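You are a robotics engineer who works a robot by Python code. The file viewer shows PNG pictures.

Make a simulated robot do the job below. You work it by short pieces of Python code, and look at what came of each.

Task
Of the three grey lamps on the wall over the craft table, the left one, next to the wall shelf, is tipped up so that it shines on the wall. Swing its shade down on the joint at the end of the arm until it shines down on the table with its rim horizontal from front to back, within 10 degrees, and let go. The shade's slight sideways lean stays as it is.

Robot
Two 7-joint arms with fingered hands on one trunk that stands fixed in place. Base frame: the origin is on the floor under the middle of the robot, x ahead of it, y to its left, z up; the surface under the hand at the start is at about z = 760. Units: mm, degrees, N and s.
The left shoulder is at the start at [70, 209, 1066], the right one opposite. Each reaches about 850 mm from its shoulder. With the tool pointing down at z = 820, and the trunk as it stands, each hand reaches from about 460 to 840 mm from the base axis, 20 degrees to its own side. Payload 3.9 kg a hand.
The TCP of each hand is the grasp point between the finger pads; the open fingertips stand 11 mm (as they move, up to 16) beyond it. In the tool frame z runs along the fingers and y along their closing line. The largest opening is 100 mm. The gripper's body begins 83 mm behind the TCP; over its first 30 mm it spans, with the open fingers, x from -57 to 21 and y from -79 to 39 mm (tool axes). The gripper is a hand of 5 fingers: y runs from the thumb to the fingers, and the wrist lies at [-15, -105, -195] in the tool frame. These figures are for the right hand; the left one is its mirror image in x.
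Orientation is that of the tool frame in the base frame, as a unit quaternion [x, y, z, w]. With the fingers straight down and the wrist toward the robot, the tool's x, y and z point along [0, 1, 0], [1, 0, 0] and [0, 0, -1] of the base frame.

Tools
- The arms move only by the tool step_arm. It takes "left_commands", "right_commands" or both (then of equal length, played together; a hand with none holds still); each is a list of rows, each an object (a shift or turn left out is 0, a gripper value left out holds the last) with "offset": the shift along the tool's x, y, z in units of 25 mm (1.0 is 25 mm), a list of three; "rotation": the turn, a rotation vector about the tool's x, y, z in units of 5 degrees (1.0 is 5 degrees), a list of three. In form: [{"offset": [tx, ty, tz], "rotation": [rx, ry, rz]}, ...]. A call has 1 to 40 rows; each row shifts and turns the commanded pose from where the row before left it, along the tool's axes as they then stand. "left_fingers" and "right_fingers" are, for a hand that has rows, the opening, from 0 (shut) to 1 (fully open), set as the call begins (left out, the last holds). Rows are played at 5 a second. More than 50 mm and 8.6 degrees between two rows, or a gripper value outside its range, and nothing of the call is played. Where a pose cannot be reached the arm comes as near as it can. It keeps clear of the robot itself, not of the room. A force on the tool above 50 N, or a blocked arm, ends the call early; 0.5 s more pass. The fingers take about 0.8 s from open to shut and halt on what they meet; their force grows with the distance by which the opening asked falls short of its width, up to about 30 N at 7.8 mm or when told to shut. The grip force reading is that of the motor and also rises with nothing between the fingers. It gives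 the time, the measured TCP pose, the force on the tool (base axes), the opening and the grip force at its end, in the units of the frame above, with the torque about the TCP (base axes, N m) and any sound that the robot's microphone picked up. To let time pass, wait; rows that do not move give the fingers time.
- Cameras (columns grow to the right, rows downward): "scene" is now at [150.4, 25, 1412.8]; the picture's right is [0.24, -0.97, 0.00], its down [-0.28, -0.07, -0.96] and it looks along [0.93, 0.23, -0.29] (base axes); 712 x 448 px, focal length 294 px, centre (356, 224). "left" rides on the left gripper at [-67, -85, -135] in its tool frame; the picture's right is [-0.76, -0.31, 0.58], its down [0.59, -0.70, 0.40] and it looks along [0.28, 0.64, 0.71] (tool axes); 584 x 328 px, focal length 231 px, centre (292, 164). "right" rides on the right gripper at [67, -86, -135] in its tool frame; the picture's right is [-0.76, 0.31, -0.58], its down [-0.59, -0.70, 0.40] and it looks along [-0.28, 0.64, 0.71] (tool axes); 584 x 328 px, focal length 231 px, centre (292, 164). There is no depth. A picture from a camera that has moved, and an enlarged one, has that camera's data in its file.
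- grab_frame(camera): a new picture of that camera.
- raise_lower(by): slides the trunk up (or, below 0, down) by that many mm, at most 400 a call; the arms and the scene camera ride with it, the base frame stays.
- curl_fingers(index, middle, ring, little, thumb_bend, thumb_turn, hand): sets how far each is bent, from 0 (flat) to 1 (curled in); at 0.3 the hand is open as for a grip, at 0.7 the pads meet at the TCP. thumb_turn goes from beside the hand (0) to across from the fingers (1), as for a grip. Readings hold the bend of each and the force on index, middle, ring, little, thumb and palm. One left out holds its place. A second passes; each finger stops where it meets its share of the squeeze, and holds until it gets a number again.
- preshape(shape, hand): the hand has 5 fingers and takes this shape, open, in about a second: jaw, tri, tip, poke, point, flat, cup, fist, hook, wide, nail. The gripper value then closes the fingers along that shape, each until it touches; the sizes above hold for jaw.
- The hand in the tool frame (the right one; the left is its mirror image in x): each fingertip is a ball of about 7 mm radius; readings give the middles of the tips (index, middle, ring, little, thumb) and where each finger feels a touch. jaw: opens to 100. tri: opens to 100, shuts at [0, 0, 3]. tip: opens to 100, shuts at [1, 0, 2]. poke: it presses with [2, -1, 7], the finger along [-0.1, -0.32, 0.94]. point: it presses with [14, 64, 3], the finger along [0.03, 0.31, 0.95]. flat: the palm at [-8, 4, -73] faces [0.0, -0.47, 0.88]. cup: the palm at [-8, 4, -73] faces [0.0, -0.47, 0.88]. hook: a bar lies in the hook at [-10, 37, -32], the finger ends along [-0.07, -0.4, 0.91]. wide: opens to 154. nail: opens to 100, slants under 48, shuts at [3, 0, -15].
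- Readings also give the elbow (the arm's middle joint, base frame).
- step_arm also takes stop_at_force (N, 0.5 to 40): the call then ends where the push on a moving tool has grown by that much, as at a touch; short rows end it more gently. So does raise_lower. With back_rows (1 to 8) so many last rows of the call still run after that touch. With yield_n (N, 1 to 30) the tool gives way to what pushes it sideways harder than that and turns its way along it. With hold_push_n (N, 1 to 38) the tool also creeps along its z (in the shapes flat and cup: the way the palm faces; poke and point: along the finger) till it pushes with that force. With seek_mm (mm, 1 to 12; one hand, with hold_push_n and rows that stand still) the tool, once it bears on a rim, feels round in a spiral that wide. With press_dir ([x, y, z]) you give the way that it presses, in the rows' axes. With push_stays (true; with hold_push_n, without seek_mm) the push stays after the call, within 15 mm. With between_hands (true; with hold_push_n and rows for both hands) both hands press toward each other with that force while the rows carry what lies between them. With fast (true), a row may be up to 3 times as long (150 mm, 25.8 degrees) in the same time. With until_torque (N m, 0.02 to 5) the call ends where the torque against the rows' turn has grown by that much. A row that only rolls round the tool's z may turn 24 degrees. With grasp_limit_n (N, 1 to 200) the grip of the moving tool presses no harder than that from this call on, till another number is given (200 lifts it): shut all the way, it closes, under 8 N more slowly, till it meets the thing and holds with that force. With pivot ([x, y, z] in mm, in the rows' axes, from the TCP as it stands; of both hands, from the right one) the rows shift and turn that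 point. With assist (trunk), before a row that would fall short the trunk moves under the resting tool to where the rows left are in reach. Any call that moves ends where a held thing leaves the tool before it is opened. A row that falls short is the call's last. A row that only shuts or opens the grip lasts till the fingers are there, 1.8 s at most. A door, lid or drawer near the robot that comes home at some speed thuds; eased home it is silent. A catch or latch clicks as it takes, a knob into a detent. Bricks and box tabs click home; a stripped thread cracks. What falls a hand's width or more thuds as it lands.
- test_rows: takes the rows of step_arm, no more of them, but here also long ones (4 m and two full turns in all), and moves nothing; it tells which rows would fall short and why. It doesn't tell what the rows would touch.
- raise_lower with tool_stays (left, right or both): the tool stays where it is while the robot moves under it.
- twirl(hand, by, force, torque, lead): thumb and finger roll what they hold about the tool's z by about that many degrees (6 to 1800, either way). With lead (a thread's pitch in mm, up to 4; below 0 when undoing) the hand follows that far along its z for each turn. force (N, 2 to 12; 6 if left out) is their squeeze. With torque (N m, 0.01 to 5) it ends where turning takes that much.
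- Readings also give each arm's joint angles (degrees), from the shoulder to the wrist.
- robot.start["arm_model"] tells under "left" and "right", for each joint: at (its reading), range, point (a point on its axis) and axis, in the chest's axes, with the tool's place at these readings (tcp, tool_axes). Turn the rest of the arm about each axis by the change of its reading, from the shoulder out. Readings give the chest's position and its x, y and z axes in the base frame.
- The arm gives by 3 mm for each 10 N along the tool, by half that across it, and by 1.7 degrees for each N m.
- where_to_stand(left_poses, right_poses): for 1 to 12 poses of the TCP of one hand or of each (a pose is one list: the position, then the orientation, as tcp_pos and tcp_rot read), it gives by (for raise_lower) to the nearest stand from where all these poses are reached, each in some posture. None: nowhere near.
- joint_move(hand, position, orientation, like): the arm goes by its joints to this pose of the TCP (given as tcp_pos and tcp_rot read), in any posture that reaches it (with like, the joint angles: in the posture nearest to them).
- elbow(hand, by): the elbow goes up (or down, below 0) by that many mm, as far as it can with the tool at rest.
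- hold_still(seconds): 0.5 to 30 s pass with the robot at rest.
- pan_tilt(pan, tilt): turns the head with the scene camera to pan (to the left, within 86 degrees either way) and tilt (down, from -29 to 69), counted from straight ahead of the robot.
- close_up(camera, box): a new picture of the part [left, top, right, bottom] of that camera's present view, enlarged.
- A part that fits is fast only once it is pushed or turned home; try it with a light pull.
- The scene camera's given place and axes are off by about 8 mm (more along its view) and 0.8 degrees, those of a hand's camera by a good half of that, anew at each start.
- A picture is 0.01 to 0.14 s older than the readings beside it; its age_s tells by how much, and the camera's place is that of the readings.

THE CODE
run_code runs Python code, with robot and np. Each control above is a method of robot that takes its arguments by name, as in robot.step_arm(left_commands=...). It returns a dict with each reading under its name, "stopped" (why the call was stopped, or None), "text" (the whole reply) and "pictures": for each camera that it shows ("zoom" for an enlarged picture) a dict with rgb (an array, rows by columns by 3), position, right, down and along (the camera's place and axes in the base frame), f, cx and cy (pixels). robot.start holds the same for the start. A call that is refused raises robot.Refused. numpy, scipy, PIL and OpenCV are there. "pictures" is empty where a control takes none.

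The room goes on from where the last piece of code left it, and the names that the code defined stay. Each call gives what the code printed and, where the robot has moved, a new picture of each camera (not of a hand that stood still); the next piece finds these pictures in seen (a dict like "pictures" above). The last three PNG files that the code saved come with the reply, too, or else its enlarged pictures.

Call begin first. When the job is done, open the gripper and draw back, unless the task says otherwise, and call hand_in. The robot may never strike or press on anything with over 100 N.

Request:
begin()

```text
The code runs in /workdir/runs/start0.
t: 0.0
left_tcp_pos: [433.0, 173.7, 1432.0]
left_tcp_rot: [0.699, 0.715, 0.001, 0.001]
left_ft_force: [0.8, 0.4, -0.1]
left_torque: [-0.01, 0.01, 0.01]
left_finger_gap: 99.7
left_grasp_force: 0.1
left_shape: jaw
left_bend: [0.3, 0.3, 0.3, 0.3, 0.3, 0.98]
left_finger forces: [0.0, 0.1, 0.1, 0.1, 0.0, 0.1]
left_fingertips: [[-5.6, 55.4, 0.0], [10.8, 57.3, 4.3], [28.2, 57.9, -0.4], [42.9, 54.0, -21.4], [0.1, -58.6, 2.5]]
left_joint angles: [166.8, 10.9, 48.0, 32.0, 8.7, -138.3, 67.3]
left_elbow: [156.1, 241.2, 1338.4]
right_tcp_pos: [415.8, -118.7, 1431.8]
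right_tcp_rot: [0.698, 0.716, 0.0, 0.0]
right_ft_force: [0.4, -0.3, -0.1]
right_torque: [0.01, -0.02, -0.03]
right_finger_gap: 99.9
right_grasp_force: 0.2
right_shape: jaw
right_bend: [0.3, 0.3, 0.3, 0.3, 0.3, 0.98]
right_finger forces: [0.1, 0.0, 0.0, 0.0, 0.0, 0.0]
right_fingertips: [[5.8, 55.2, 0.5], [-10.7, 57.3, 4.4], [-27.8, 57.2, 0.0], [-43.0, 52.9, -21.3], [-0.4, -57.9, 2.9]]
right_joint angles: [168.2, 8.2, 52.3, 34.8, 10.0, -138.3, 72.2]
right_elbow: [146.9, -227.2, 1346.1]
trunk travel left (down, up): [-708.0, 132.0]
chest position: [-0.1, 0.0, 1065.5]
chest axes: [[1.0, 0.0, 0.0], [0.0, 1.0, 0.0], [0.0, 0.0, 1.0]]
head pan, tilt: [14.0, 16.7]
at 0 s; pictures: scene, right, left
```

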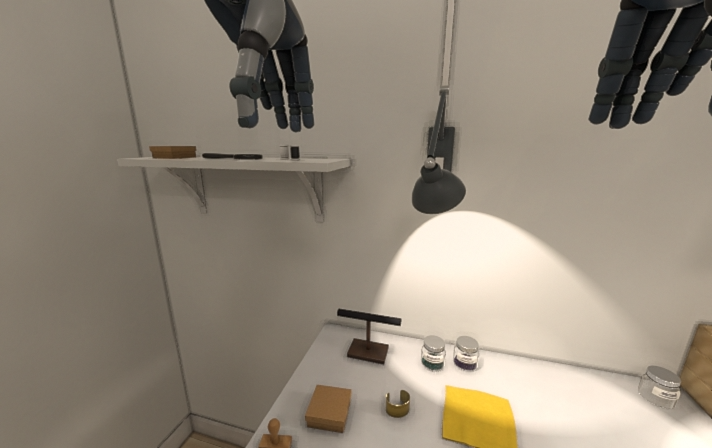

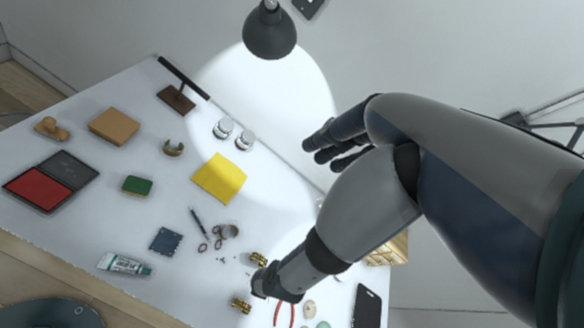

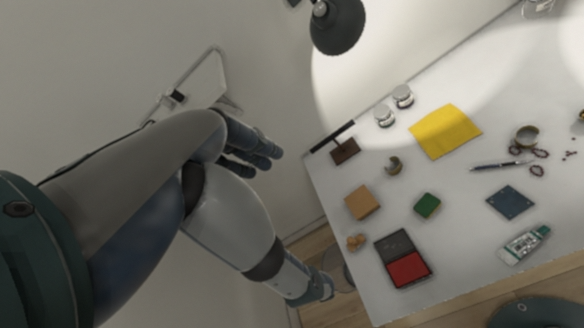

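```python
import json
print(robot.start.keys())
print(robot.start['arm_model'])
for k,v in robot.start['pictures'].items():
    print(k,{a:b for a,b in v.items() if a!='rgb'})
r=robot.close_up(camera='scene',box=[370,60,520,230])
print(r['text'])
r=robot.close_up(camera='right',box=[210,0,350,80])
r=robot.close_up(camera='left',box=[270,0,410,80])
```

```text
dict_keys(['stopped', 'text', 't', 'left_tcp_pos', 'left_tcp_rot', 'left_ft_force', 'left_torque', 'left_finger_gap', 'left_grasp_force', 'left_shape', 'left_bend', 'left_finger forces', 'left_fingertips', 'left_joint angles', 'left_elbow', 'right_tcp_pos', 'right_tcp_rot', 'right_ft_force', 'right_torque', 'right_finger_gap', 'right_grasp_force', 'right_shape', 'right_bend', 'right_finger forces', 'right_fingertips', 'right_joint angles', 'right_elbow', 'trunk travel left (down, up)', 'chest position', 'chest axes', 'head pan, tilt', 'pictures', 'arm_model'])
{'left': {'at': [166.8, 10.87, 47.96, 32.02, 8.67, -138.28, 67.29], 'range': [[-66.0, 170.0], [-23.0, 147.0], [-147.0, 147.0], [2.0, 144.0], [-164.0, 164.0], [-164.0, 164.0], [-172.0, 172.0]], 'point': [[70.0, 139.5, 0.0], [70.0, 208.7, 0.0], [89.4, 225.0, 82.7], [154.9, 241.4, 275.0], [200.8, 238.3, 376.9], [327.4, 186.3, 560.6], [360.6, 187.1, 516.7]], 'axis': [[0.0, -1.0, 0.0], [-0.9736, 0.0, 0.2284], [-0.2243, -0.1885, -0.9561], [0.6942, 0.6577, -0.2925], [-0.5528, 0.2269, -0.8018], [-0.9309, -0.3557, -0.0826], [-0.6028, -0.0137, 0.7978]], 'slides': [False, False, False, False, False, False, False], 'tcp': [433.2, 173.7, 365.8], 'tool_axes': [[-0.0229, 0.9997, -0.0001], [0.9997, 0.0229, 0.0015], [0.0015, -0.0001, -1.0]]}, 'right': {'at': [168.17, 8.2, 52.33, 34.79, 10.02, -138.29, 72.19], 'range': [[-66.0, 170.0], [-23.0, 147.0], [-147.0, 147.0], [2.0, 144.0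], [-164.0, 164.0], [-164.0, 164.0], [-172.0, 172.0]], 'point': [[70.0, -139.5, 0.0], [70.0, -208.7, 0.0], [87.5, -221.1, 83.7], [146.9, -226.6, 278.7], [191.3, -212.5, 380.3], [310.7, -137.0, 560.6], [343.8, -136.2, 516.7]], 'axis': [[0.0, -1.0, 0.0], [0.9788, 0.0, -0.2049], [0.2029, -0.1426, 0.9688], [-0.7568, 0.6049, 0.2475], [0.5211, 0.3299, 0.7872], [0.9655, -0.2416, 0.0976], [0.6023, 0.0145, -0.7981]], 'slides': [False, False, False, False, False, False, False], 'tcp': [415.7, -119.4, 365.8], 'tool_axes': [[-0.0241, 0.9997, -0.0001], [0.9997, 0.0241, 0.0009], [0.0009, -0.0001, -1.0]]}}
scene {'position': array([ 150.4,   25. , 1412.8]), 'right': array([ 0.2414, -0.9704,  0.    ]), 'down': array([-0.2783, -0.0692, -0.958 ]), 'along': array([ 0.9297,  0.2312, -0.2868]), 'f': 294.5, 'cx': 356.0, 'cy': 224.0, 'age_s': 0.029}
right {'position': array([ 328.4,  -54.7, 1568.4]), 'right': array([ 0.3231, -0.7498,  0.5775]), 'down': array([-0.689 , -0.6046, -0.3996]), 'along': array([ 0.6488, -0.2687, -0.7119]), 'f': 230.9, 'cx': 292.0, 'cy': 164.0, 'age_s': 0.036}
left {'position': array([ 349.4,  104. , 1566.3]), 'right': array([-0.2884, -0.764 , -0.5772]), 'down': array([-0.7161,  0.5723, -0.3996]), 'along': array([ 0.6356,  0.298 , -0.7121]), 'f': 230.9, 'cx': 292.0, 'cy': 164.0, 'age_s': 0.034}
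2.64 times; it has an f, cx and cy of its own
at 0 s; pictures: 002_zoom.png, 003_zoom.png, 004_zoom.png
```

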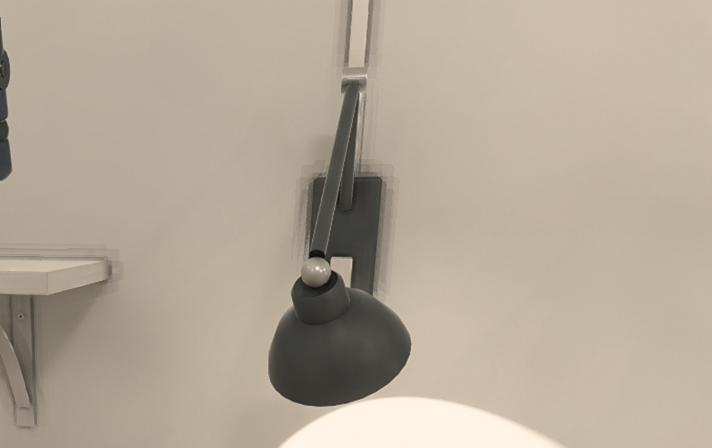

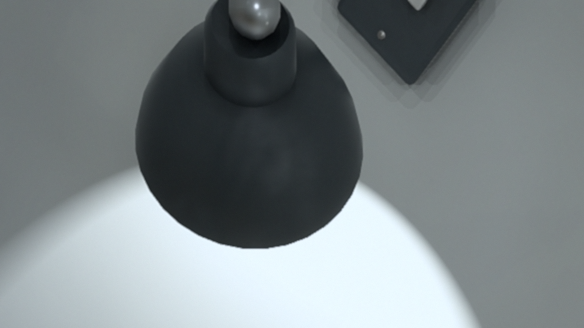

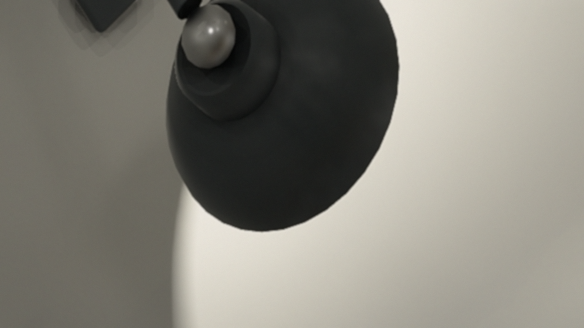

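```python
import numpy as np, cv2
from PIL import Image
from scipy.spatial.transform import Rotation as Rot
np.set_printoptions(precision=1,suppress=True)
def ray(p,u,v):
    d=np.array(p['along'])+np.array(p['right'])*(u-p['cx'])/p['f']+np.array(p['down'])*(v-p['cy'])/p['f']
    return np.array(p['position'],float), d/np.linalg.norm(d)
def proj(p,X):
    X=np.asarray(X,float)-np.array(p['position'])
    z=X@np.array(p['along'])
    return np.stack([p['cx']+p['f']*(X@np.array(p['right']))/z, p['cy']+p['f']*(X@np.array(p['down']))/z],-1)
def tri(rays):
    A=np.zeros((3,3));b=np.zeros(3)
    for o,d in rays:
        M=np.eye(3)-np.outer(d,d);A+=M;b+=M@o
    X=np.linalg.solve(A,b)
    return X,[round(float(np.linalg.norm(np.cross(X-o,d))),1) for o,d in rays]
def save(p,name):
    Image.fromarray(np.asarray(p['rgb']).astype(np.uint8)).save(name)
Z0={}
Z0['scene']=robot.close_up(camera='scene',box=[370,60,520,230])['pictures']['zoom']
Z0['right']=robot.close_up(camera='right',box=[210,0,350,80])['pictures']['zoom']
Z0['left']=robot.close_up(camera='left',box=[270,0,410,80])['pictures']['zoom']
print(tri([ray(Z0['scene'],316,271),ray(Z0['right'],254,13),ray(Z0['left'],208,37)]))
r=robot.pan_tilt(pan=-25,tilt=10)
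print(r['text'])
```

```text
(array([ 783.7,   32.2, 1362.3]), [6.3, 6.5, 1.8])
t: 1.4
left_tcp_pos: [433.0, 173.7, 1432.0]
left_tcp_rot: [0.699, 0.715, 0.001, 0.001]
left_ft_force: [0.4, 1.9, -0.5]
left_torque: [0.0, -0.02, -0.01]
left_finger_gap: 99.7
left_grasp_force: 0.1
left_shape: jaw
left_bend: [0.3, 0.3, 0.3, 0.3, 0.3, 0.98]
left_finger forces: [0.0, 0.1, 0.0, 0.0, 0.1, 0.0]
left_fingertips: [[-5.6, 55.4, 0.0], [10.8, 57.3, 4.3], [28.2, 57.9, -0.4], [42.9, 54.0, -21.4], [0.1, -58.6, 2.5]]
left_joint angles: [166.8, 10.9, 48.0, 32.0, 8.7, -138.3, 67.3]
left_elbow: [156.1, 241.2, 1338.4]
right_tcp_pos: [415.7, -118.7, 1431.8]
right_tcp_rot: [0.698, 0.716, 0.0, 0.0]
right_ft_force: [1.2, -0.2, -0.4]
right_torque: [-0.01, 0.0, -0.01]
right_finger_gap: 99.9
right_grasp_force: 0.0
right_shape: jaw
right_bend: [0.3, 0.3, 0.3, 0.3, 0.3, 0.98]
right_finger forces: [0.0, 0.1, 0.0, 0.0, 0.0, 0.0]
right_fingertips: [[5.8, 55.2, 0.5], [-10.7, 57.3, 4.4], [-27.8, 57.2, 0.0], [-43.0, 52.9, -21.3], [-0.4, -57.9, 2.9]]
right_joint angles: [168.2, 8.2, 52.3, 34.8, 10.0, -138.3, 72.2]
right_elbow: [146.9, -227.2, 1346.1]
trunk travel left (down, up): [-708.0, 132.0]
chest position: [-0.1, 0.0, 1065.5]
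chest axes: [[1.0, 0.0, 0.0], [0.0, 1.0, 0.0], [0.0, 0.0, 1.0]]
head pan, tilt: [-25.0, 9.9]
at 1 s; pictures: scene, 005_zoom.png, 006_zoom.png, 007_zoom.png
```

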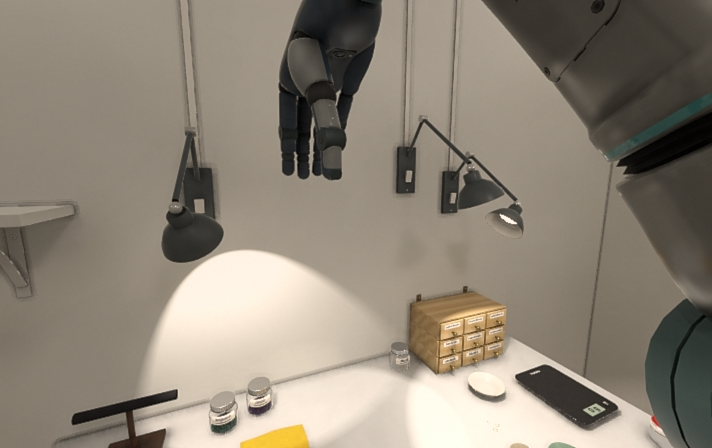

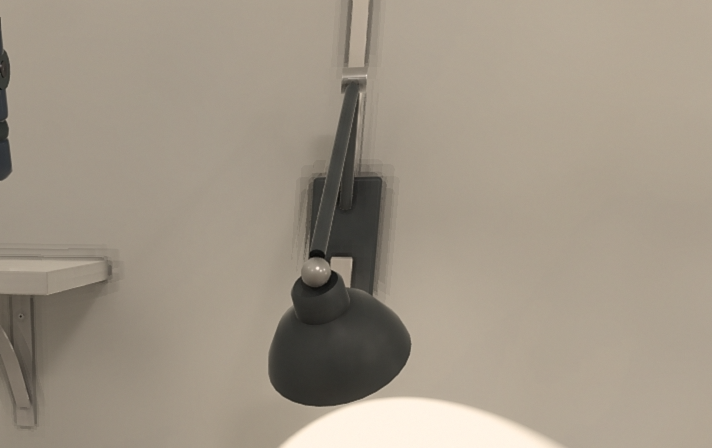

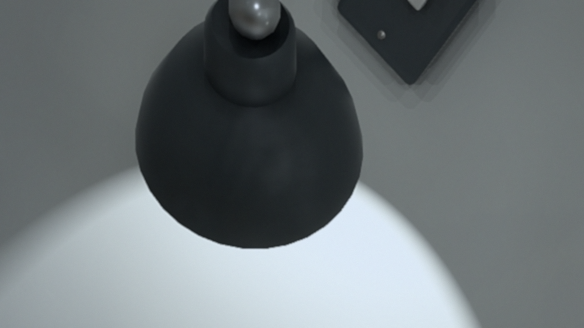

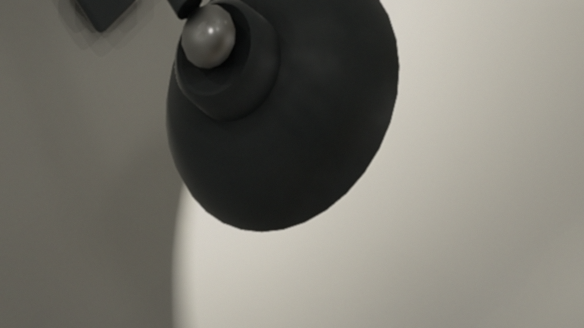

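```python
S1=seen['scene']
Z1=robot.close_up(camera='scene',box=[390,105,550,245])['pictures']['zoom']
Z2=robot.close_up(camera='scene',box=[130,115,260,275])['pictures']['zoom']
print({a:b for a,b in S1.items() if a!='rgb'})
```

```text
{'position': array([ 143.6,  -43.7, 1425. ]), 'right': array([-0.4, -0.9,  0. ]), 'down': array([-0.2,  0.1, -1. ]), 'along': array([ 0.9, -0.4, -0.2]), 'f': 294.5, 'cx': 356.0, 'cy': 224.0, 'age_s': 0.014}
at 1 s; pictures: 010_zoom.png, 011_zoom.png
```

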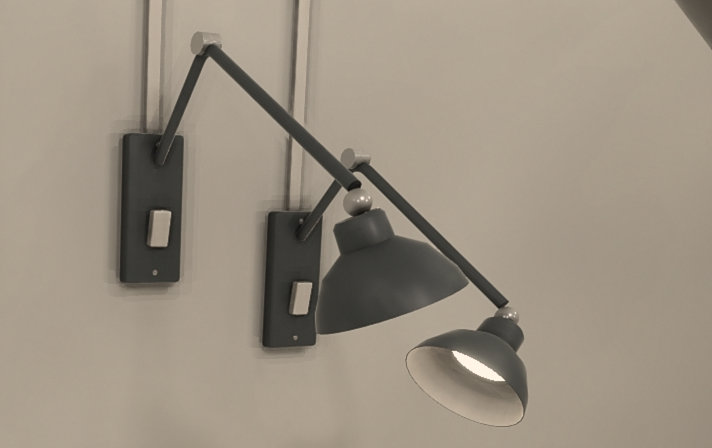

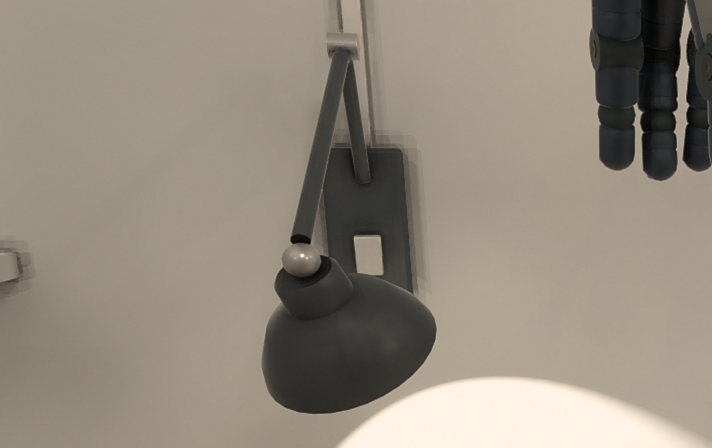

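```python
views=[]
r=robot.pan_tilt(pan=0,tilt=-25); p=robot.grab_frame(camera='scene')['pictures']['scene']; save(p,'up.png')
r=robot.pan_tilt(pan=0,tilt=45); p=robot.grab_frame(camera='scene')['pictures']['scene']; save(p,'down.png'); Sdown=p
r=robot.pan_tilt(pan=0,tilt=8); 
Z3=robot.close_up(camera='scene',box=[280,110,440,270])['pictures']['zoom']; save(Z3,'z3.png')
```

```text
at 6 s; pictures: scene, up.png, down.png, z3.png
```

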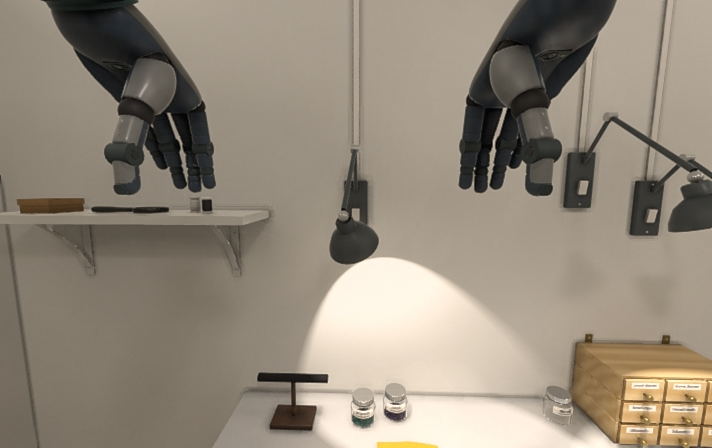

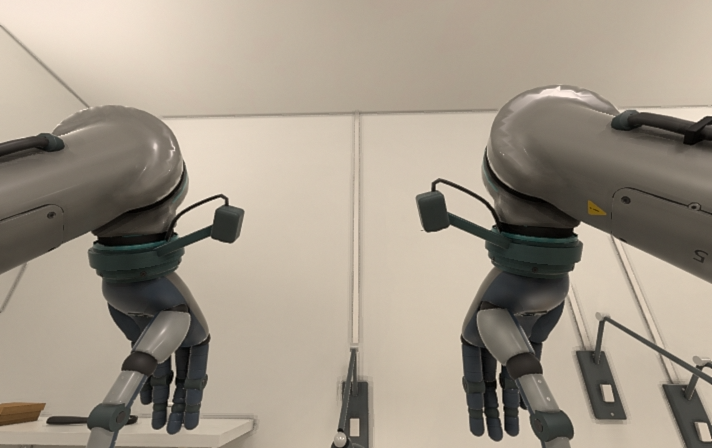

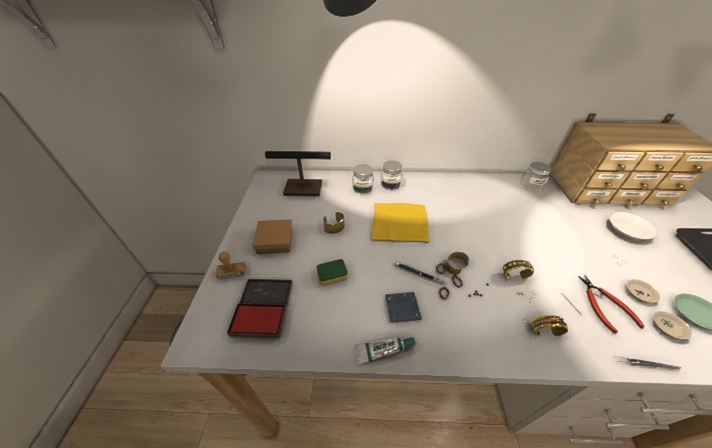

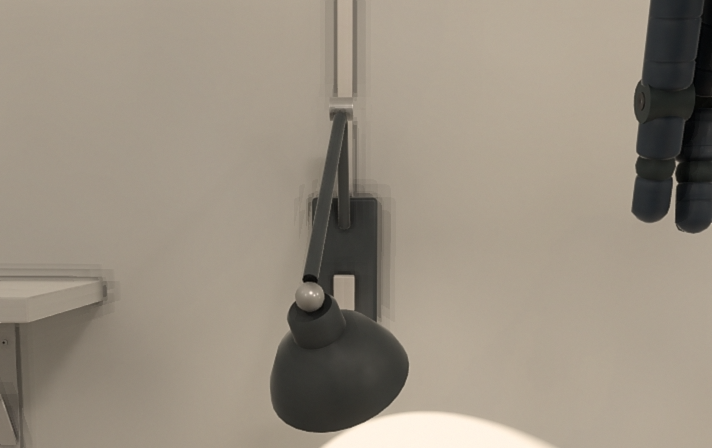

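```python
def hit_z(p,u,v,z):
    o,d=ray(p,u,v); return o+d*(z-o[2])/d[2]
for uv in [(257,169),(520,174),(163,369),(600,385)]:
    print(uv,hit_z(Sdown,*uv,760))
def zoom_at(cam,X,half=110,p=None):
    if p is None: p=robot.grab_frame(camera=cam)['pictures'][cam]
    uv=proj(p,X); dist=(np.array(X)-p['position'])@p['along']
    h=half*p['f']/dist
    H,W=p['rgb'].shape[:2]
    w=h*W/H
    box=[uv[0]-w,uv[1]-h,uv[0]+w,uv[1]+h]
    box=[int(max(0,box[0])),int(max(0,box[1])),int(min(W,box[2])),int(min(H,box[3]))]
    return robot.close_up(camera=cam,box=box)['pictures']['zoom']
C0=[810,20,1320]
V={}
V['s0']=zoom_at('scene',C0,100)
r=robot.raise_lower(by=-200); print(r['stopped'],r['left_tcp_pos'])
r=robot.pan_tilt(pan=0,tilt=-7)
V['s200']=zoom_at('scene',C0,100)
r=robot.raise_lower(by=-200); print(r['stopped'],r['left_tcp_pos'])
r=robot.pan_tilt(pan=0,tilt=-22)
V['s400']=zoom_at('scene',C0,100)
for k in V: save(V[k],k+'.png')
```

```text
(257, 169) [1022.6  355.5  760. ]
(520, 174) [ 993.6 -572.9  760. ]
(163, 369) [344.7 375.9 760. ]
(600, 385) [ 317.5 -457.7  760. ]
None [432.8, 172.6, 1232.4]
None [434.0, 173.1, 1033.2]
at 14 s; pictures: scene, right, left, s0.png, s200.png, s400.png
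```

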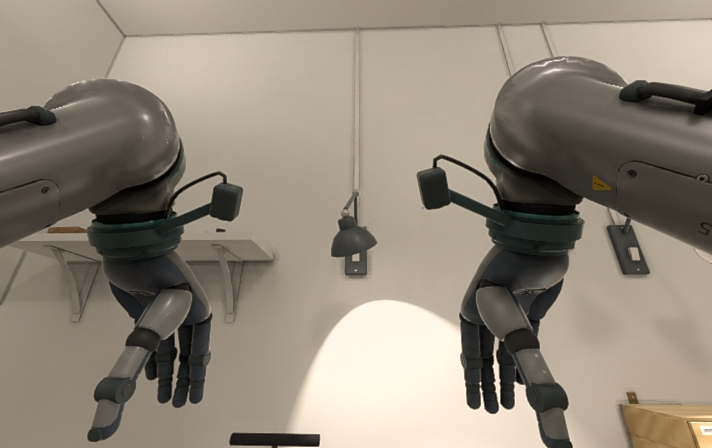

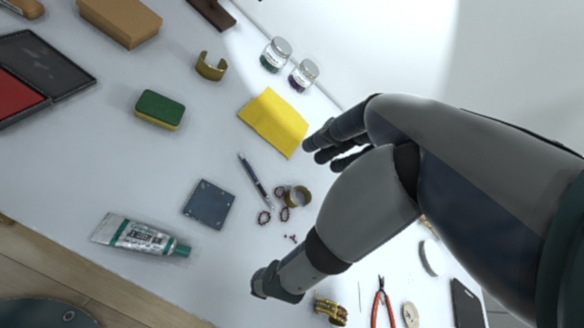

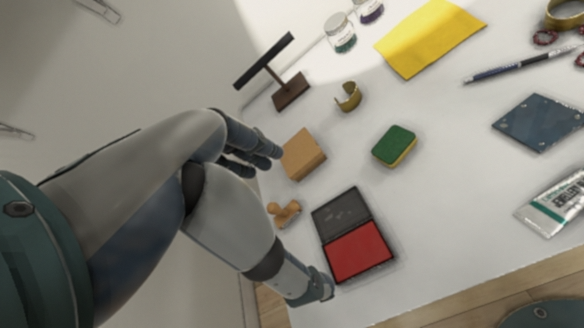

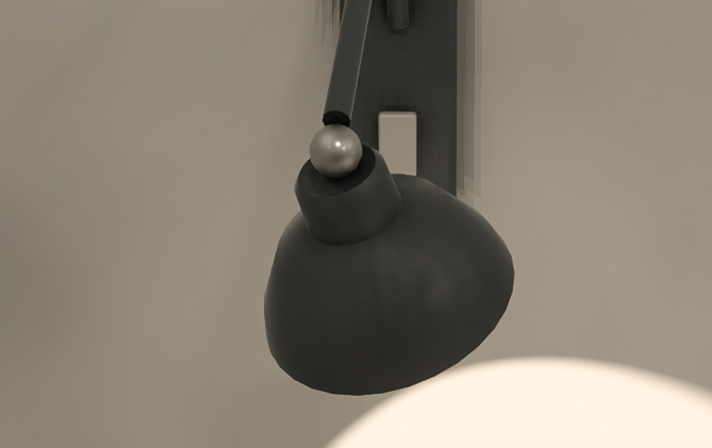

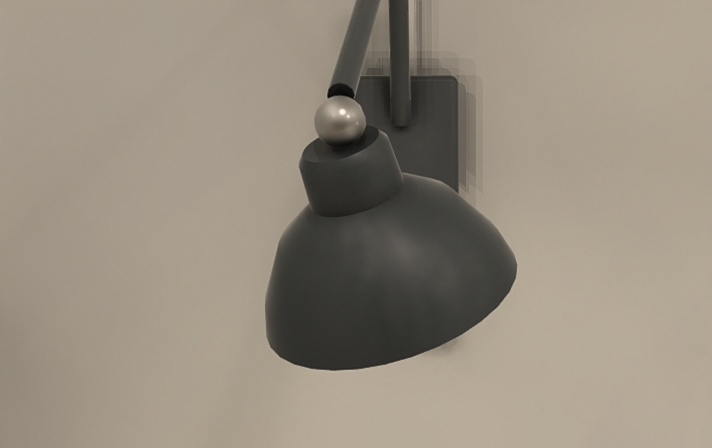

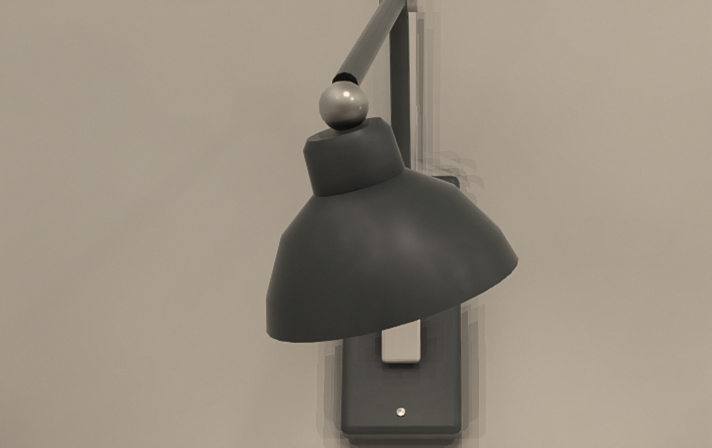

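```python
B,err=tri([ray(V['s0'],335.5,151),ray(V['s200'],340,120.5),ray(V['s400'],343.5,105.5)]);print(B,err)
print('ball radius', 26*np.linalg.norm(B-V['s0']['position'])/V['s0']['f'])
r=robot.raise_lower(by=400); print(r['stopped'])
r=robot.raise_lower(by=125); print(r['stopped'],r['trunk travel left (down, up)'],r['chest position'])
r=robot.pan_tilt(pan=0,tilt=18)
V['s+125']=zoom_at('scene',C0,100)
AM=robot.start['arm_model']
def fk(hand,q,chest):
    m=AM[hand]; pts=[np.array(p,float) for p in m['point']]; ax=[np.array(a,float)/np.linalg.norm(a) for a in m['axis']]
    R=np.eye(3); t=np.zeros(3); out=[]
    for i in range(7):
        out.append(R@pts[i]+t+chest)
        Ri=Rot.from_rotvec(ax[i]*np.radians(q[i]-m['at'][i])).as_matrix()
        t=R@(pts[i]-Ri@pts[i])+t; R=R@Ri
    tcp=R@np.array(m['tcp'])+t+chest
    Rt=R@np.array(m['tool_axes']).T
    return tcp,Rt,out
for h in ['left','right']:
    tcp,Rt,o=fk(h,r[h+'_joint angles'],np.array(r['chest position'])); print(tcp,r[h+'_tcp_pos'],np.round(Rt,2),np.round(Rot.from_quat(r[h+'_tcp_rot']).as_matrix(),2))
last=r
```

```text
[ 764.6   27.  1360.1] [0.6, 0.8, 0.7]
ball radius 10.803433434991108
None
None [-833.0, 7.0] [1.4, -0.0, 1191.6]
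[ 434.4  174.7 1557.3] [432.8, 173.1, 1557.2] [[-0.  1.  0.]
 [ 1.  0. -0.]
 [-0.  0. -1.]] [[-0.  1.  0.]
 [ 1.  0.  0.]
 [-0.  0. -1.]]
[ 417.1 -119.4 1557. ] [415.7, -119.7, 1557.7] [[-0.  1.  0.]
 [ 1.  0. -0.]
 [-0.  0. -1.]] [[-0.  1.  0.]
 [ 1.  0.  0.]
 [ 0.  0. -1.]]
at 23 s; pictures: scene, right, left, 034_zoom.png
```

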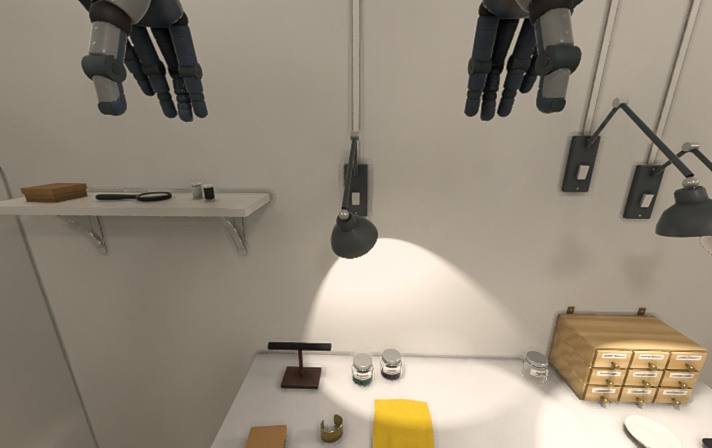

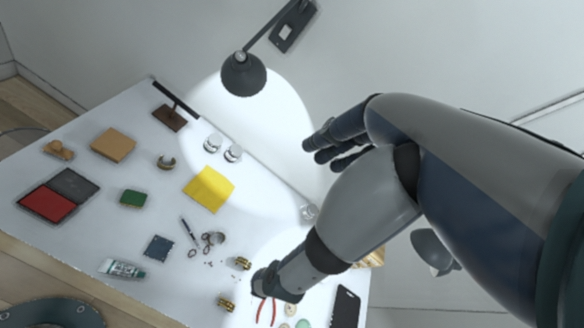

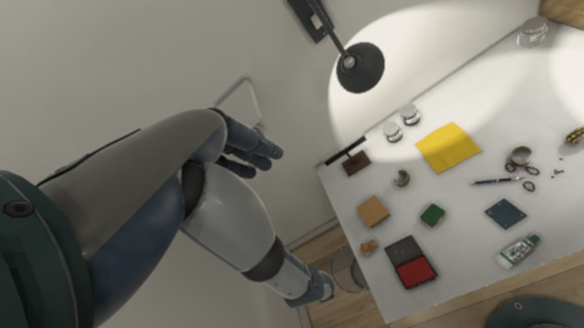

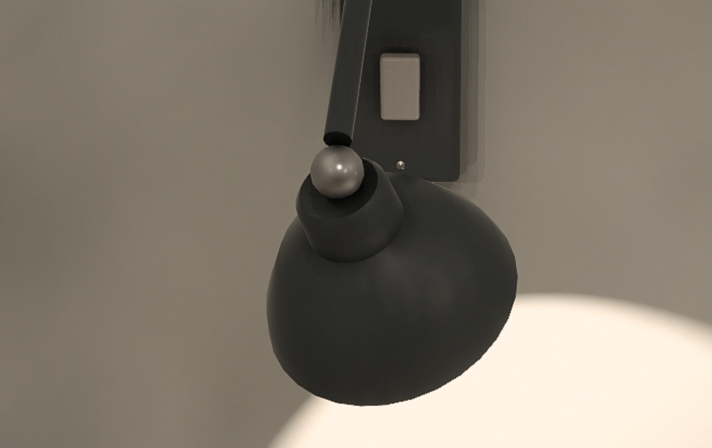

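```python
V['r+125']=zoom_at('right',C0,100)
V['l+125']=zoom_at('left',C0,100)
V['r0']=Z0['right']; V['l0']=Z0['left']
from scipy.optimize import least_squares
from scipy import ndimage as ndi
def axis_of(tilt,lean):
    # tilt: front-back (toward +x positive), lean: toward -y positive (applied first, in shade frame)
    t,l=np.radians(tilt),np.radians(lean)
    return np.array([np.cos(l)*np.sin(t),-np.sin(l),-np.cos(l)*np.cos(t)])
def circle(B,a,s,r,n=72):
    e1=np.cross(a,[0,1,0]);e1/=np.linalg.norm(e1);e2=np.cross(a,e1)
    th=np.linspace(0,2*np.pi,n,endpoint=False)
    return B+a*s+r*(np.outer(np.cos(th),e1)+np.outer(np.sin(th),e2))
def hull(p,B,a,prof):
    P=np.vstack([proj(p,circle(B,a,s,r)) for s,r in prof])
    from scipy.spatial import ConvexHull
    h=ConvexHull(P); return P[h.vertices],h.equations
def overlay(p,B,a,neck,bowl,pts=None):
    im=np.ascontiguousarray(np.clip(np.asarray(p['rgb']).astype(float)*1.3,0,255).astype(np.uint8))
    for prof in (neck,bowl):
        H,_=hull(p,B,a,prof); cv2.polylines(im,[np.round(H*8).astype(np.int32)],True,(0,255,0),1,cv2.LINE_AA,3)
    cv2.polylines(im,[np.round(proj(p,circle(B,a,*bowl[-1]))*8).astype(np.int32)],True,(255,0,255),1,cv2.LINE_AA,3)
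    u=proj(p,B); cv2.circle(im,(int(u[0]),int(u[1])),3,(255,0,0),-1)
    if pts is not None:
        for q in pts: cv2.circle(im,(int(round(q[0])),int(round(q[1]))),1,(255,255,0),-1)
    return im
def montage(ims,cols=3,h=400):
    ims=[cv2.resize(i,(int(i.shape[1]*h/i.shape[0]),h)) for i in ims]
    w=max(i.shape[1] for i in ims); rows=(len(ims)+cols-1)//cols
    M=np.zeros((rows*h,cols*w,3),np.uint8)
    for k,i in enumerate(ims): M[k//cols*h:k//cols*h+h,k%cols*w:k%cols*w+i.shape[1]]=i
    return M
neck=[(11,20),(36,20)]; bowl=[(36,20),(55,42),(85,54)]
a=axis_of(38,13)
Image.fromarray(montage([overlay(V[k],B,a,neck,bowl) for k in V])).save('ov.png')
print(list(V))
```

```text
['s0', 's200', 's400', 's+125', 'r+125', 'l+125', 'r0', 'l0']
at 23 s; pictures: none, as the robot has not moved
```

View /workdir/runs/start0/ov.png

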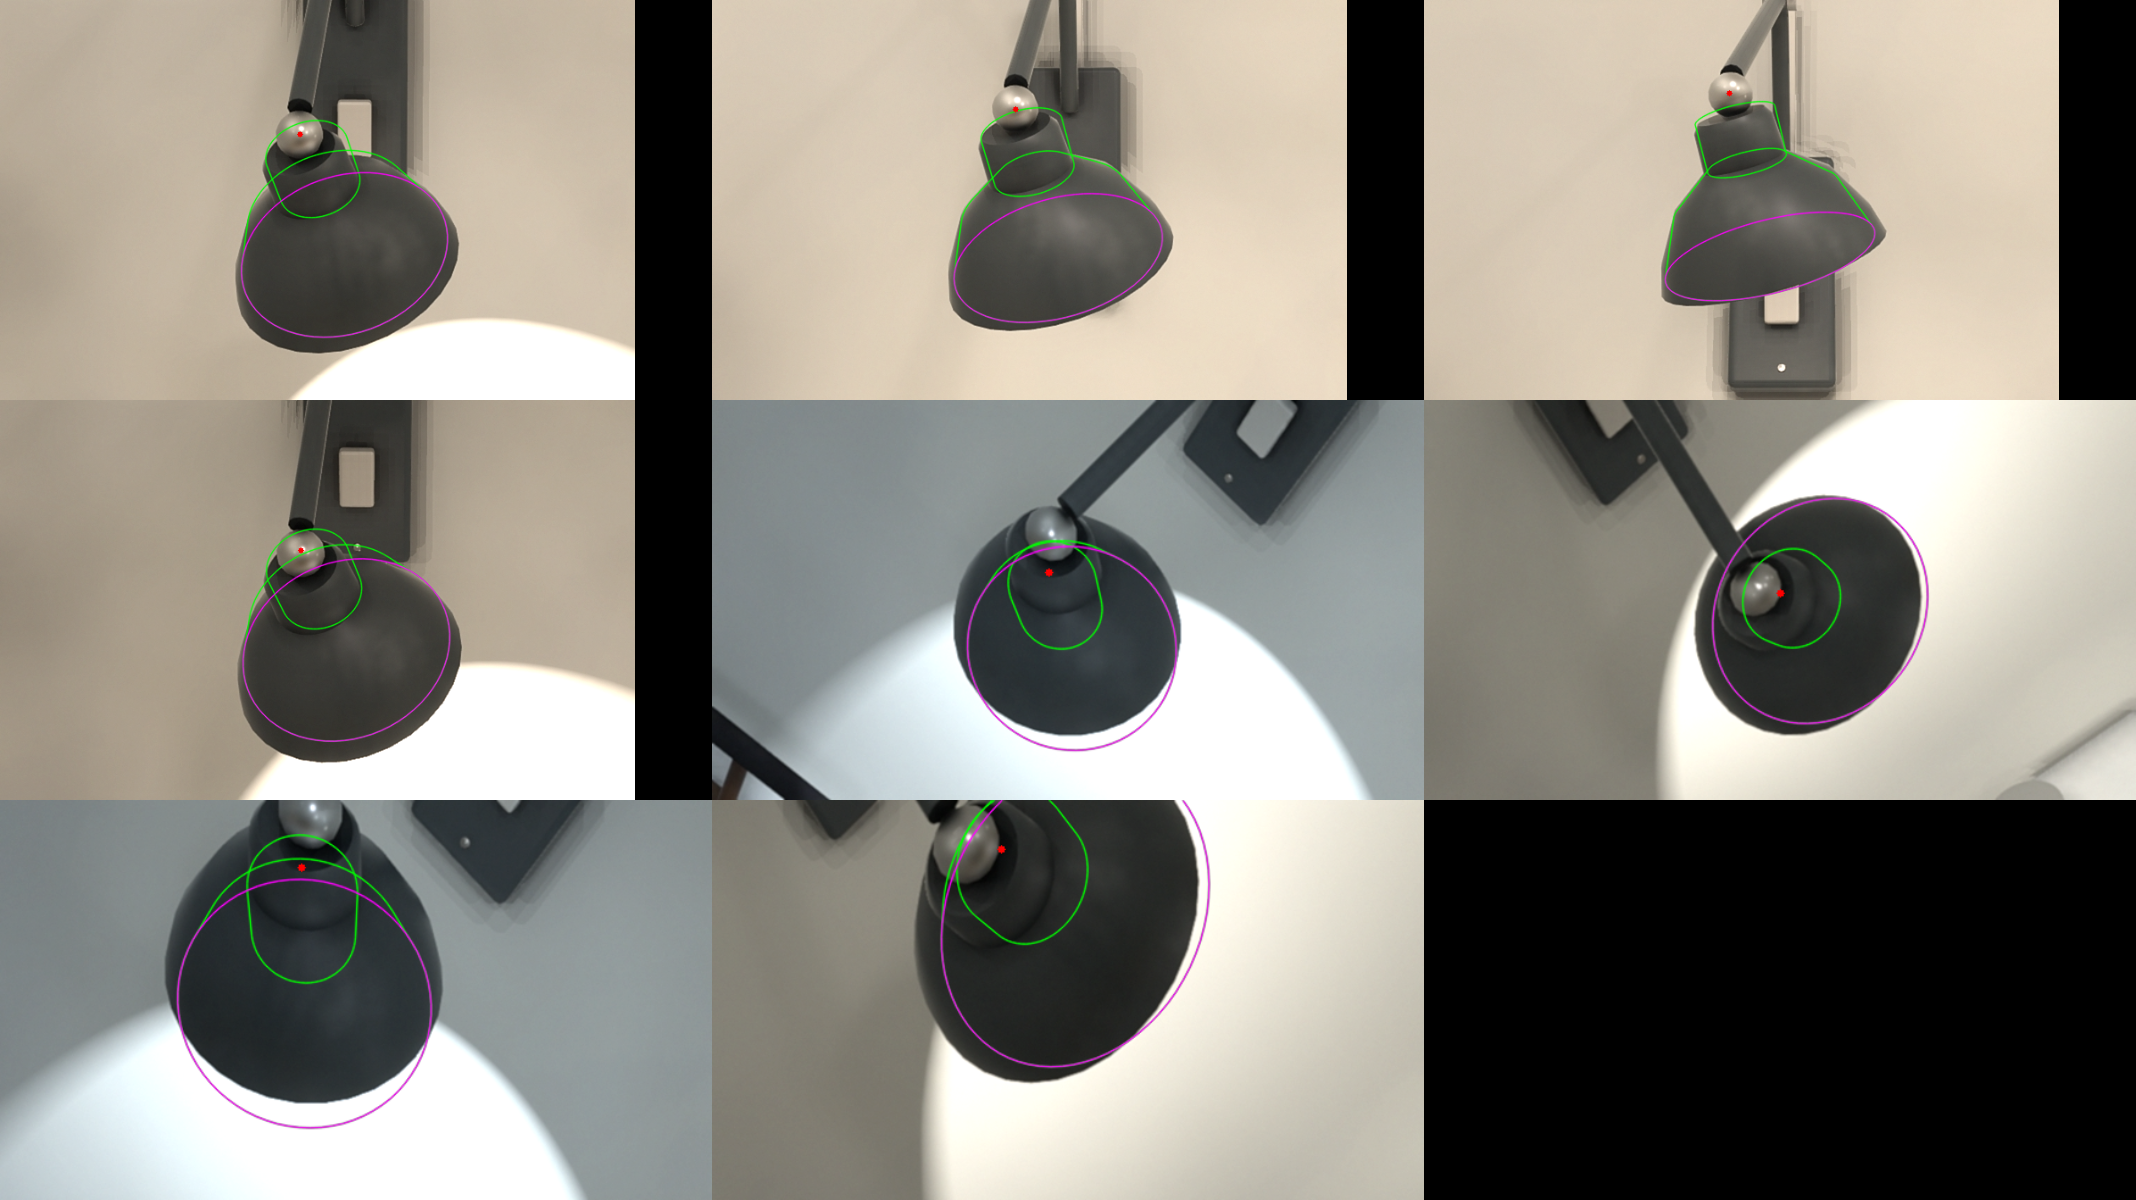

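```python
def edges(p,c,angs,rmax=260,thr=None):
    g=ndi.gaussian_filter(np.asarray(p['rgb']).astype(float).mean(2),0.8)
    out=[]
    for an in angs:
        d=np.array([np.cos(np.radians(an)),np.sin(np.radians(an))])
        t=np.arange(5,rmax,0.25); P=np.array(c)+np.outer(t,d)
        ok=(P[:,0]>1)&(P[:,1]>1)&(P[:,0]<g.shape[1]-2)&(P[:,1]<g.shape[0]-2)
        P=P[ok]; v=ndi.map_coordinates(g,[P[:,1],P[:,0]],order=1)
        gr=np.gradient(v)*4
        idx=np.where(gr>(thr or 6))[0]
        if len(idx)==0: continue
        i=idx[0]; j=i+np.argmax(gr[i:i+16])
        out.append(P[j]+0.5)
    return np.array(out)
E={}
E['s0']=edges(V['s0'],(385,300),range(-40,222,4))
E['s200']=edges(V['s200'],(385,280),range(-42,222,4))
E['s400']=edges(V['s400'],(385,265),list(range(-44,28,4))+list(range(122,222,4)))
E['s+125']=edges(V['s+125'],(385,300),range(-52,218,4))
E['r+125']=edges(V['r+125'],(292,195),range(-50,225,4))
E['l+125']=edges(V['l+125'],(335,175),range(-120,140,4))
E['r0']=edges(V['r0'],(250,160),range(-55,235,4))
E['l0']=edges(V['l0'],(290,130),range(-45,185,4))
BALL={'s0':(335.5,151),'s200':(340,120.5),'s400':(343.5,105.5),'s+125':(337,172),'r+125':(339*0.82,133*0.82),'l+125':((1755-1424)*0.82,188*0.82),'r0':(254,13),'l0':(208,37)}
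CAM={k:{'s':0,'r':1,'l':2}[k[0]] for k in V}
def corr(p,c):
    Rm=np.array([p['right'],p['down'],p['along']]).T
    R2=Rm@Rot.from_rotvec(np.radians(c[3:6])).as_matrix()
    q=dict(p); q['position']=np.array(p['position'])+Rm@c[:3]; q['right'],q['down'],q['along']=R2.T
    return q
def unpack(x):
    B=x[:3]; a=axis_of(x[3],x[4]); s=x[5]
    bowl=[(36,20),(36+(s-36)*0.33,x[6]),(36+(s-36)*0.66,x[7]),(s,x[8])]
    return B,a,bowl,x[9:].reshape(3,6)
def sdist(p,B,a,bowl,pts):
    H,eq=hull(p,B,a,bowl); return (pts@eq[:,:2].T+eq[:,2]).max(1)
def res(x):
    B,a,bowl,cs=unpack(x); o=[]
    for k in E:
        p=corr(V[k],cs[CAM[k]])
        o+=list(sdist(p,B,a,bowl,E[k])/2); o+=list((proj(p,B)-BALL[k])/0.8)
    o+=list(cs[0]/[5,5,8,.5,.5,.5])+list(cs[1]/[3,3,4,.3,.3,.3])+list(cs[2]/[3,3,4,.3,.3,.3])
    return np.array(o)
x0=np.r_[B,38,13,88,40,52,58,np.zeros(18)]
f=least_squares(res,x0,loss='soft_l1',diff_step=None,x_scale=1.0)
X0=f.x; B,a,bowl,cs=unpack(f.x); print(B,f.x[3:9],np.round(a*100,1),cs,np.std(f.fun))
Image.fromarray(montage([overlay(corr(V[k],cs[CAM[k]]),B,a,neck,bowl,E[k]) for k in V])).save('ov.png')
```

```text
[ 760.8   33.4 1370.5] [33.7 14.  85.4 42.3 51.5 57.5] [ 53.9 -24.1 -80.7] [[ 0.2 -1.5  4.8  0.8 -0.5  0.5]
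 [-4.3  5.3  0.7 -0.   0.1 -0.2]
 [ 0.3  1.3 -6.  -0.   0.1  0.4]] 0.565319751338595
at 23 s; pictures: none, as the robot has not moved
```

View /workdir/runs/start0/ov.png

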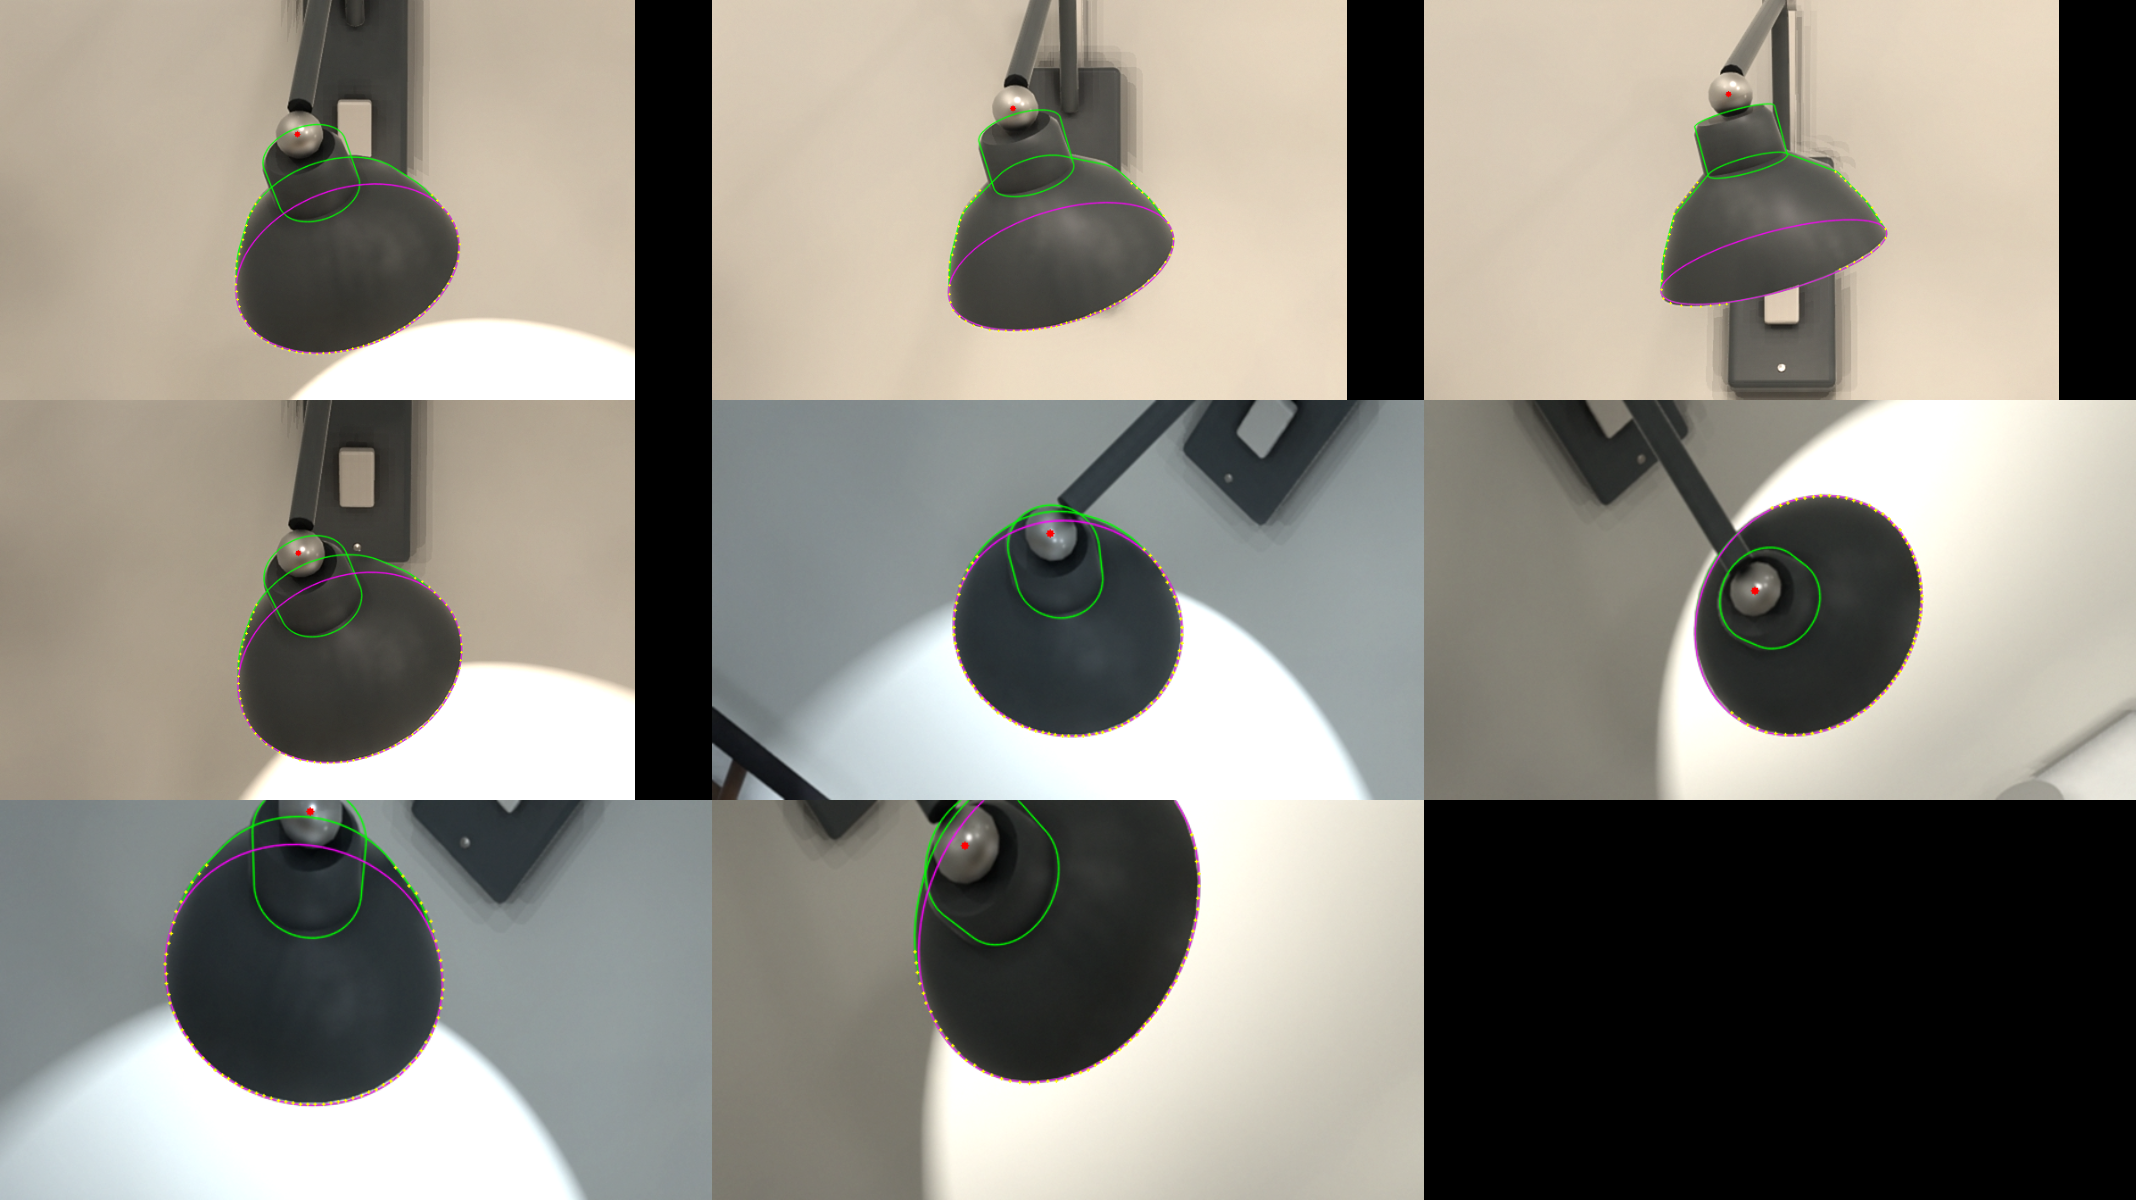

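```python
B0=B.copy(); T0,L0=X0[3],X0[4]; CS=cs.copy(); BOWL=list(bowl)
def frame(t,l):
    a=axis_of(t,l); tt,ll=np.radians([t,l])
    return a,np.array([np.cos(tt),0,np.sin(tt)]),np.array([np.sin(ll)*np.sin(tt),np.cos(ll),-np.sin(ll)*np.cos(tt)])
def grasp_pose(t,l,psi,s=70,back=0,Bc=None):
    Bc=B0 if Bc is None else Bc
    a,ef,el=frame(t,l); p=np.radians(psi)
    y=np.sin(p)*ef+np.cos(p)*el; z=np.cos(p)*ef-np.sin(p)*el
    return Bc+a*s-z*back, np.array([a,y,z]).T
chest=np.array(last['chest position'])
def ik(hand,P,R,q0,wq=0.02,qref=None):
    rg=np.array(AM[hand]['range']); qref=np.array(q0 if qref is None else qref,float)
    def e(q):
        t,Rt,o=fk(hand,q,chest)
        return np.r_[t-P,np.degrees(Rot.from_matrix(Rt@R.T).as_rotvec())*3,(q-qref)*wq]
    f=least_squares(e,np.clip(q0,rg[:,0]+3.1,rg[:,1]-3.1),bounds=(rg[:,0]+3,rg[:,1]-3))
    return f.x,np.linalg.norm(f.fun[:6]),fk(hand,f.x,chest)[2]
rng=np.random.default_rng(0)
rg=np.array(AM['left']['range'])
P,R=grasp_pose(T0,L0,55)
for i in range(14):
    q,e,o=ik('left',P,R,rng.uniform(rg[:,0],rg[:,1]),qref=rg.mean(1))
    print(q,round(e,1),'elbow',o[3],'wrist',o[5])
for psi in (40,50,60,70):
    poses=[]
    for t,bk in ((T0,110),(T0,0),(15,0),(0,0),(0,110)):
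        P,R=grasp_pose(t,L0,psi,back=bk); poses.append(list(map(float,np.r_[P,Rot.from_matrix(R).as_quat()])))
    print(psi,robot.where_to_stand(left_poses=poses)['text'])
```

```text
[ 89.5  -9.6 -11.2   5.  -20.6  57.5  96.5] 24.4 elbow [ 356.2  166.3 1159.9] wrist [ 689.6  109.9 1157.1]
[ 104.3   27.5   85.3   71.8 -161.   -33.4 -169. ] 96.0 elbow [ 332.9  315.5 1255.7] wrist [ 592.5  102.6 1295.5]
[ 104.3   27.5   85.3   71.8 -161.   -33.4 -169. ] 96.0 elbow [ 332.9  315.5 1255.7] wrist [ 592.5  102.6 1295.5]
[ -63.   144.  -106.3   66.5  161.    15.   169. ] 177.6 elbow [ 297.8  355.1 1297.6] wrist [ 601.5  219.5 1358.6]
[108.4   7.8  40.4  49.6 -57.6  64.8  70. ] 0.0 elbow [ 351.8  229.  1261.3] wrist [ 655.2  109.3 1172. ]
[108.4   7.8  40.4  49.6 -57.6  64.8  70. ] 0.0 elbow [ 351.8  229.  1261.3] wrist [ 655.2  109.3 1172. ]
[108.4   7.8  40.4  49.6 -57.6  64.8  70. ] 0.0 elbow [ 351.8  229.  1261.3] wrist [ 655.2  109.3 1172. ]
[ 66.4   6.2 144.   49.6  45.4 -22.6 -86.5] 0.1 elbow [ 345.2  222.2 1098.1] wrist [ 655.4  109.5 1171.9]
[ -63.   144.  -109.6   84.6 -161.   -32.4 -160.7] 110.8 elbow [ 298.2  355.5 1296. ] wrist [ 557.2  138.2 1302.9]
[ 66.4   6.2 144.   49.6  45.4 -22.6 -86.5] 0.1 elbow [ 345.2  222.2 1098.1] wrist [ 655.4  109.5 1171.9]
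[108.4   7.8  40.4  49.6 -57.6  64.8  70. ] 0.0 elbow [ 351.8  229.  1261.3] wrist [ 655.2  109.3 1172. ]
[108.4   7.8  40.4  49.6 -57.6  64.8  70. ] 0.0 elbow [ 351.8  229.  1261.3] wrist [ 655.2  109.3 1172. ]
[108.4   7.8  40.4  49.6 -57.6  64.8  70. ] 0.0 elbow [ 351.8  229.  1261.3] wrist [ 655.2  109.3 1172. ]
[ 64.8  12.3 144.   64.  143.2  -5.2 169. ] 36.7 elbow [ 339.7  253.  1091.8] wrist [ 626.5  123.7 1215.8]
40 by: 0.0
50 by: 0.0
60 by: None
70 by: None
at 23 s; pictures: scene
```

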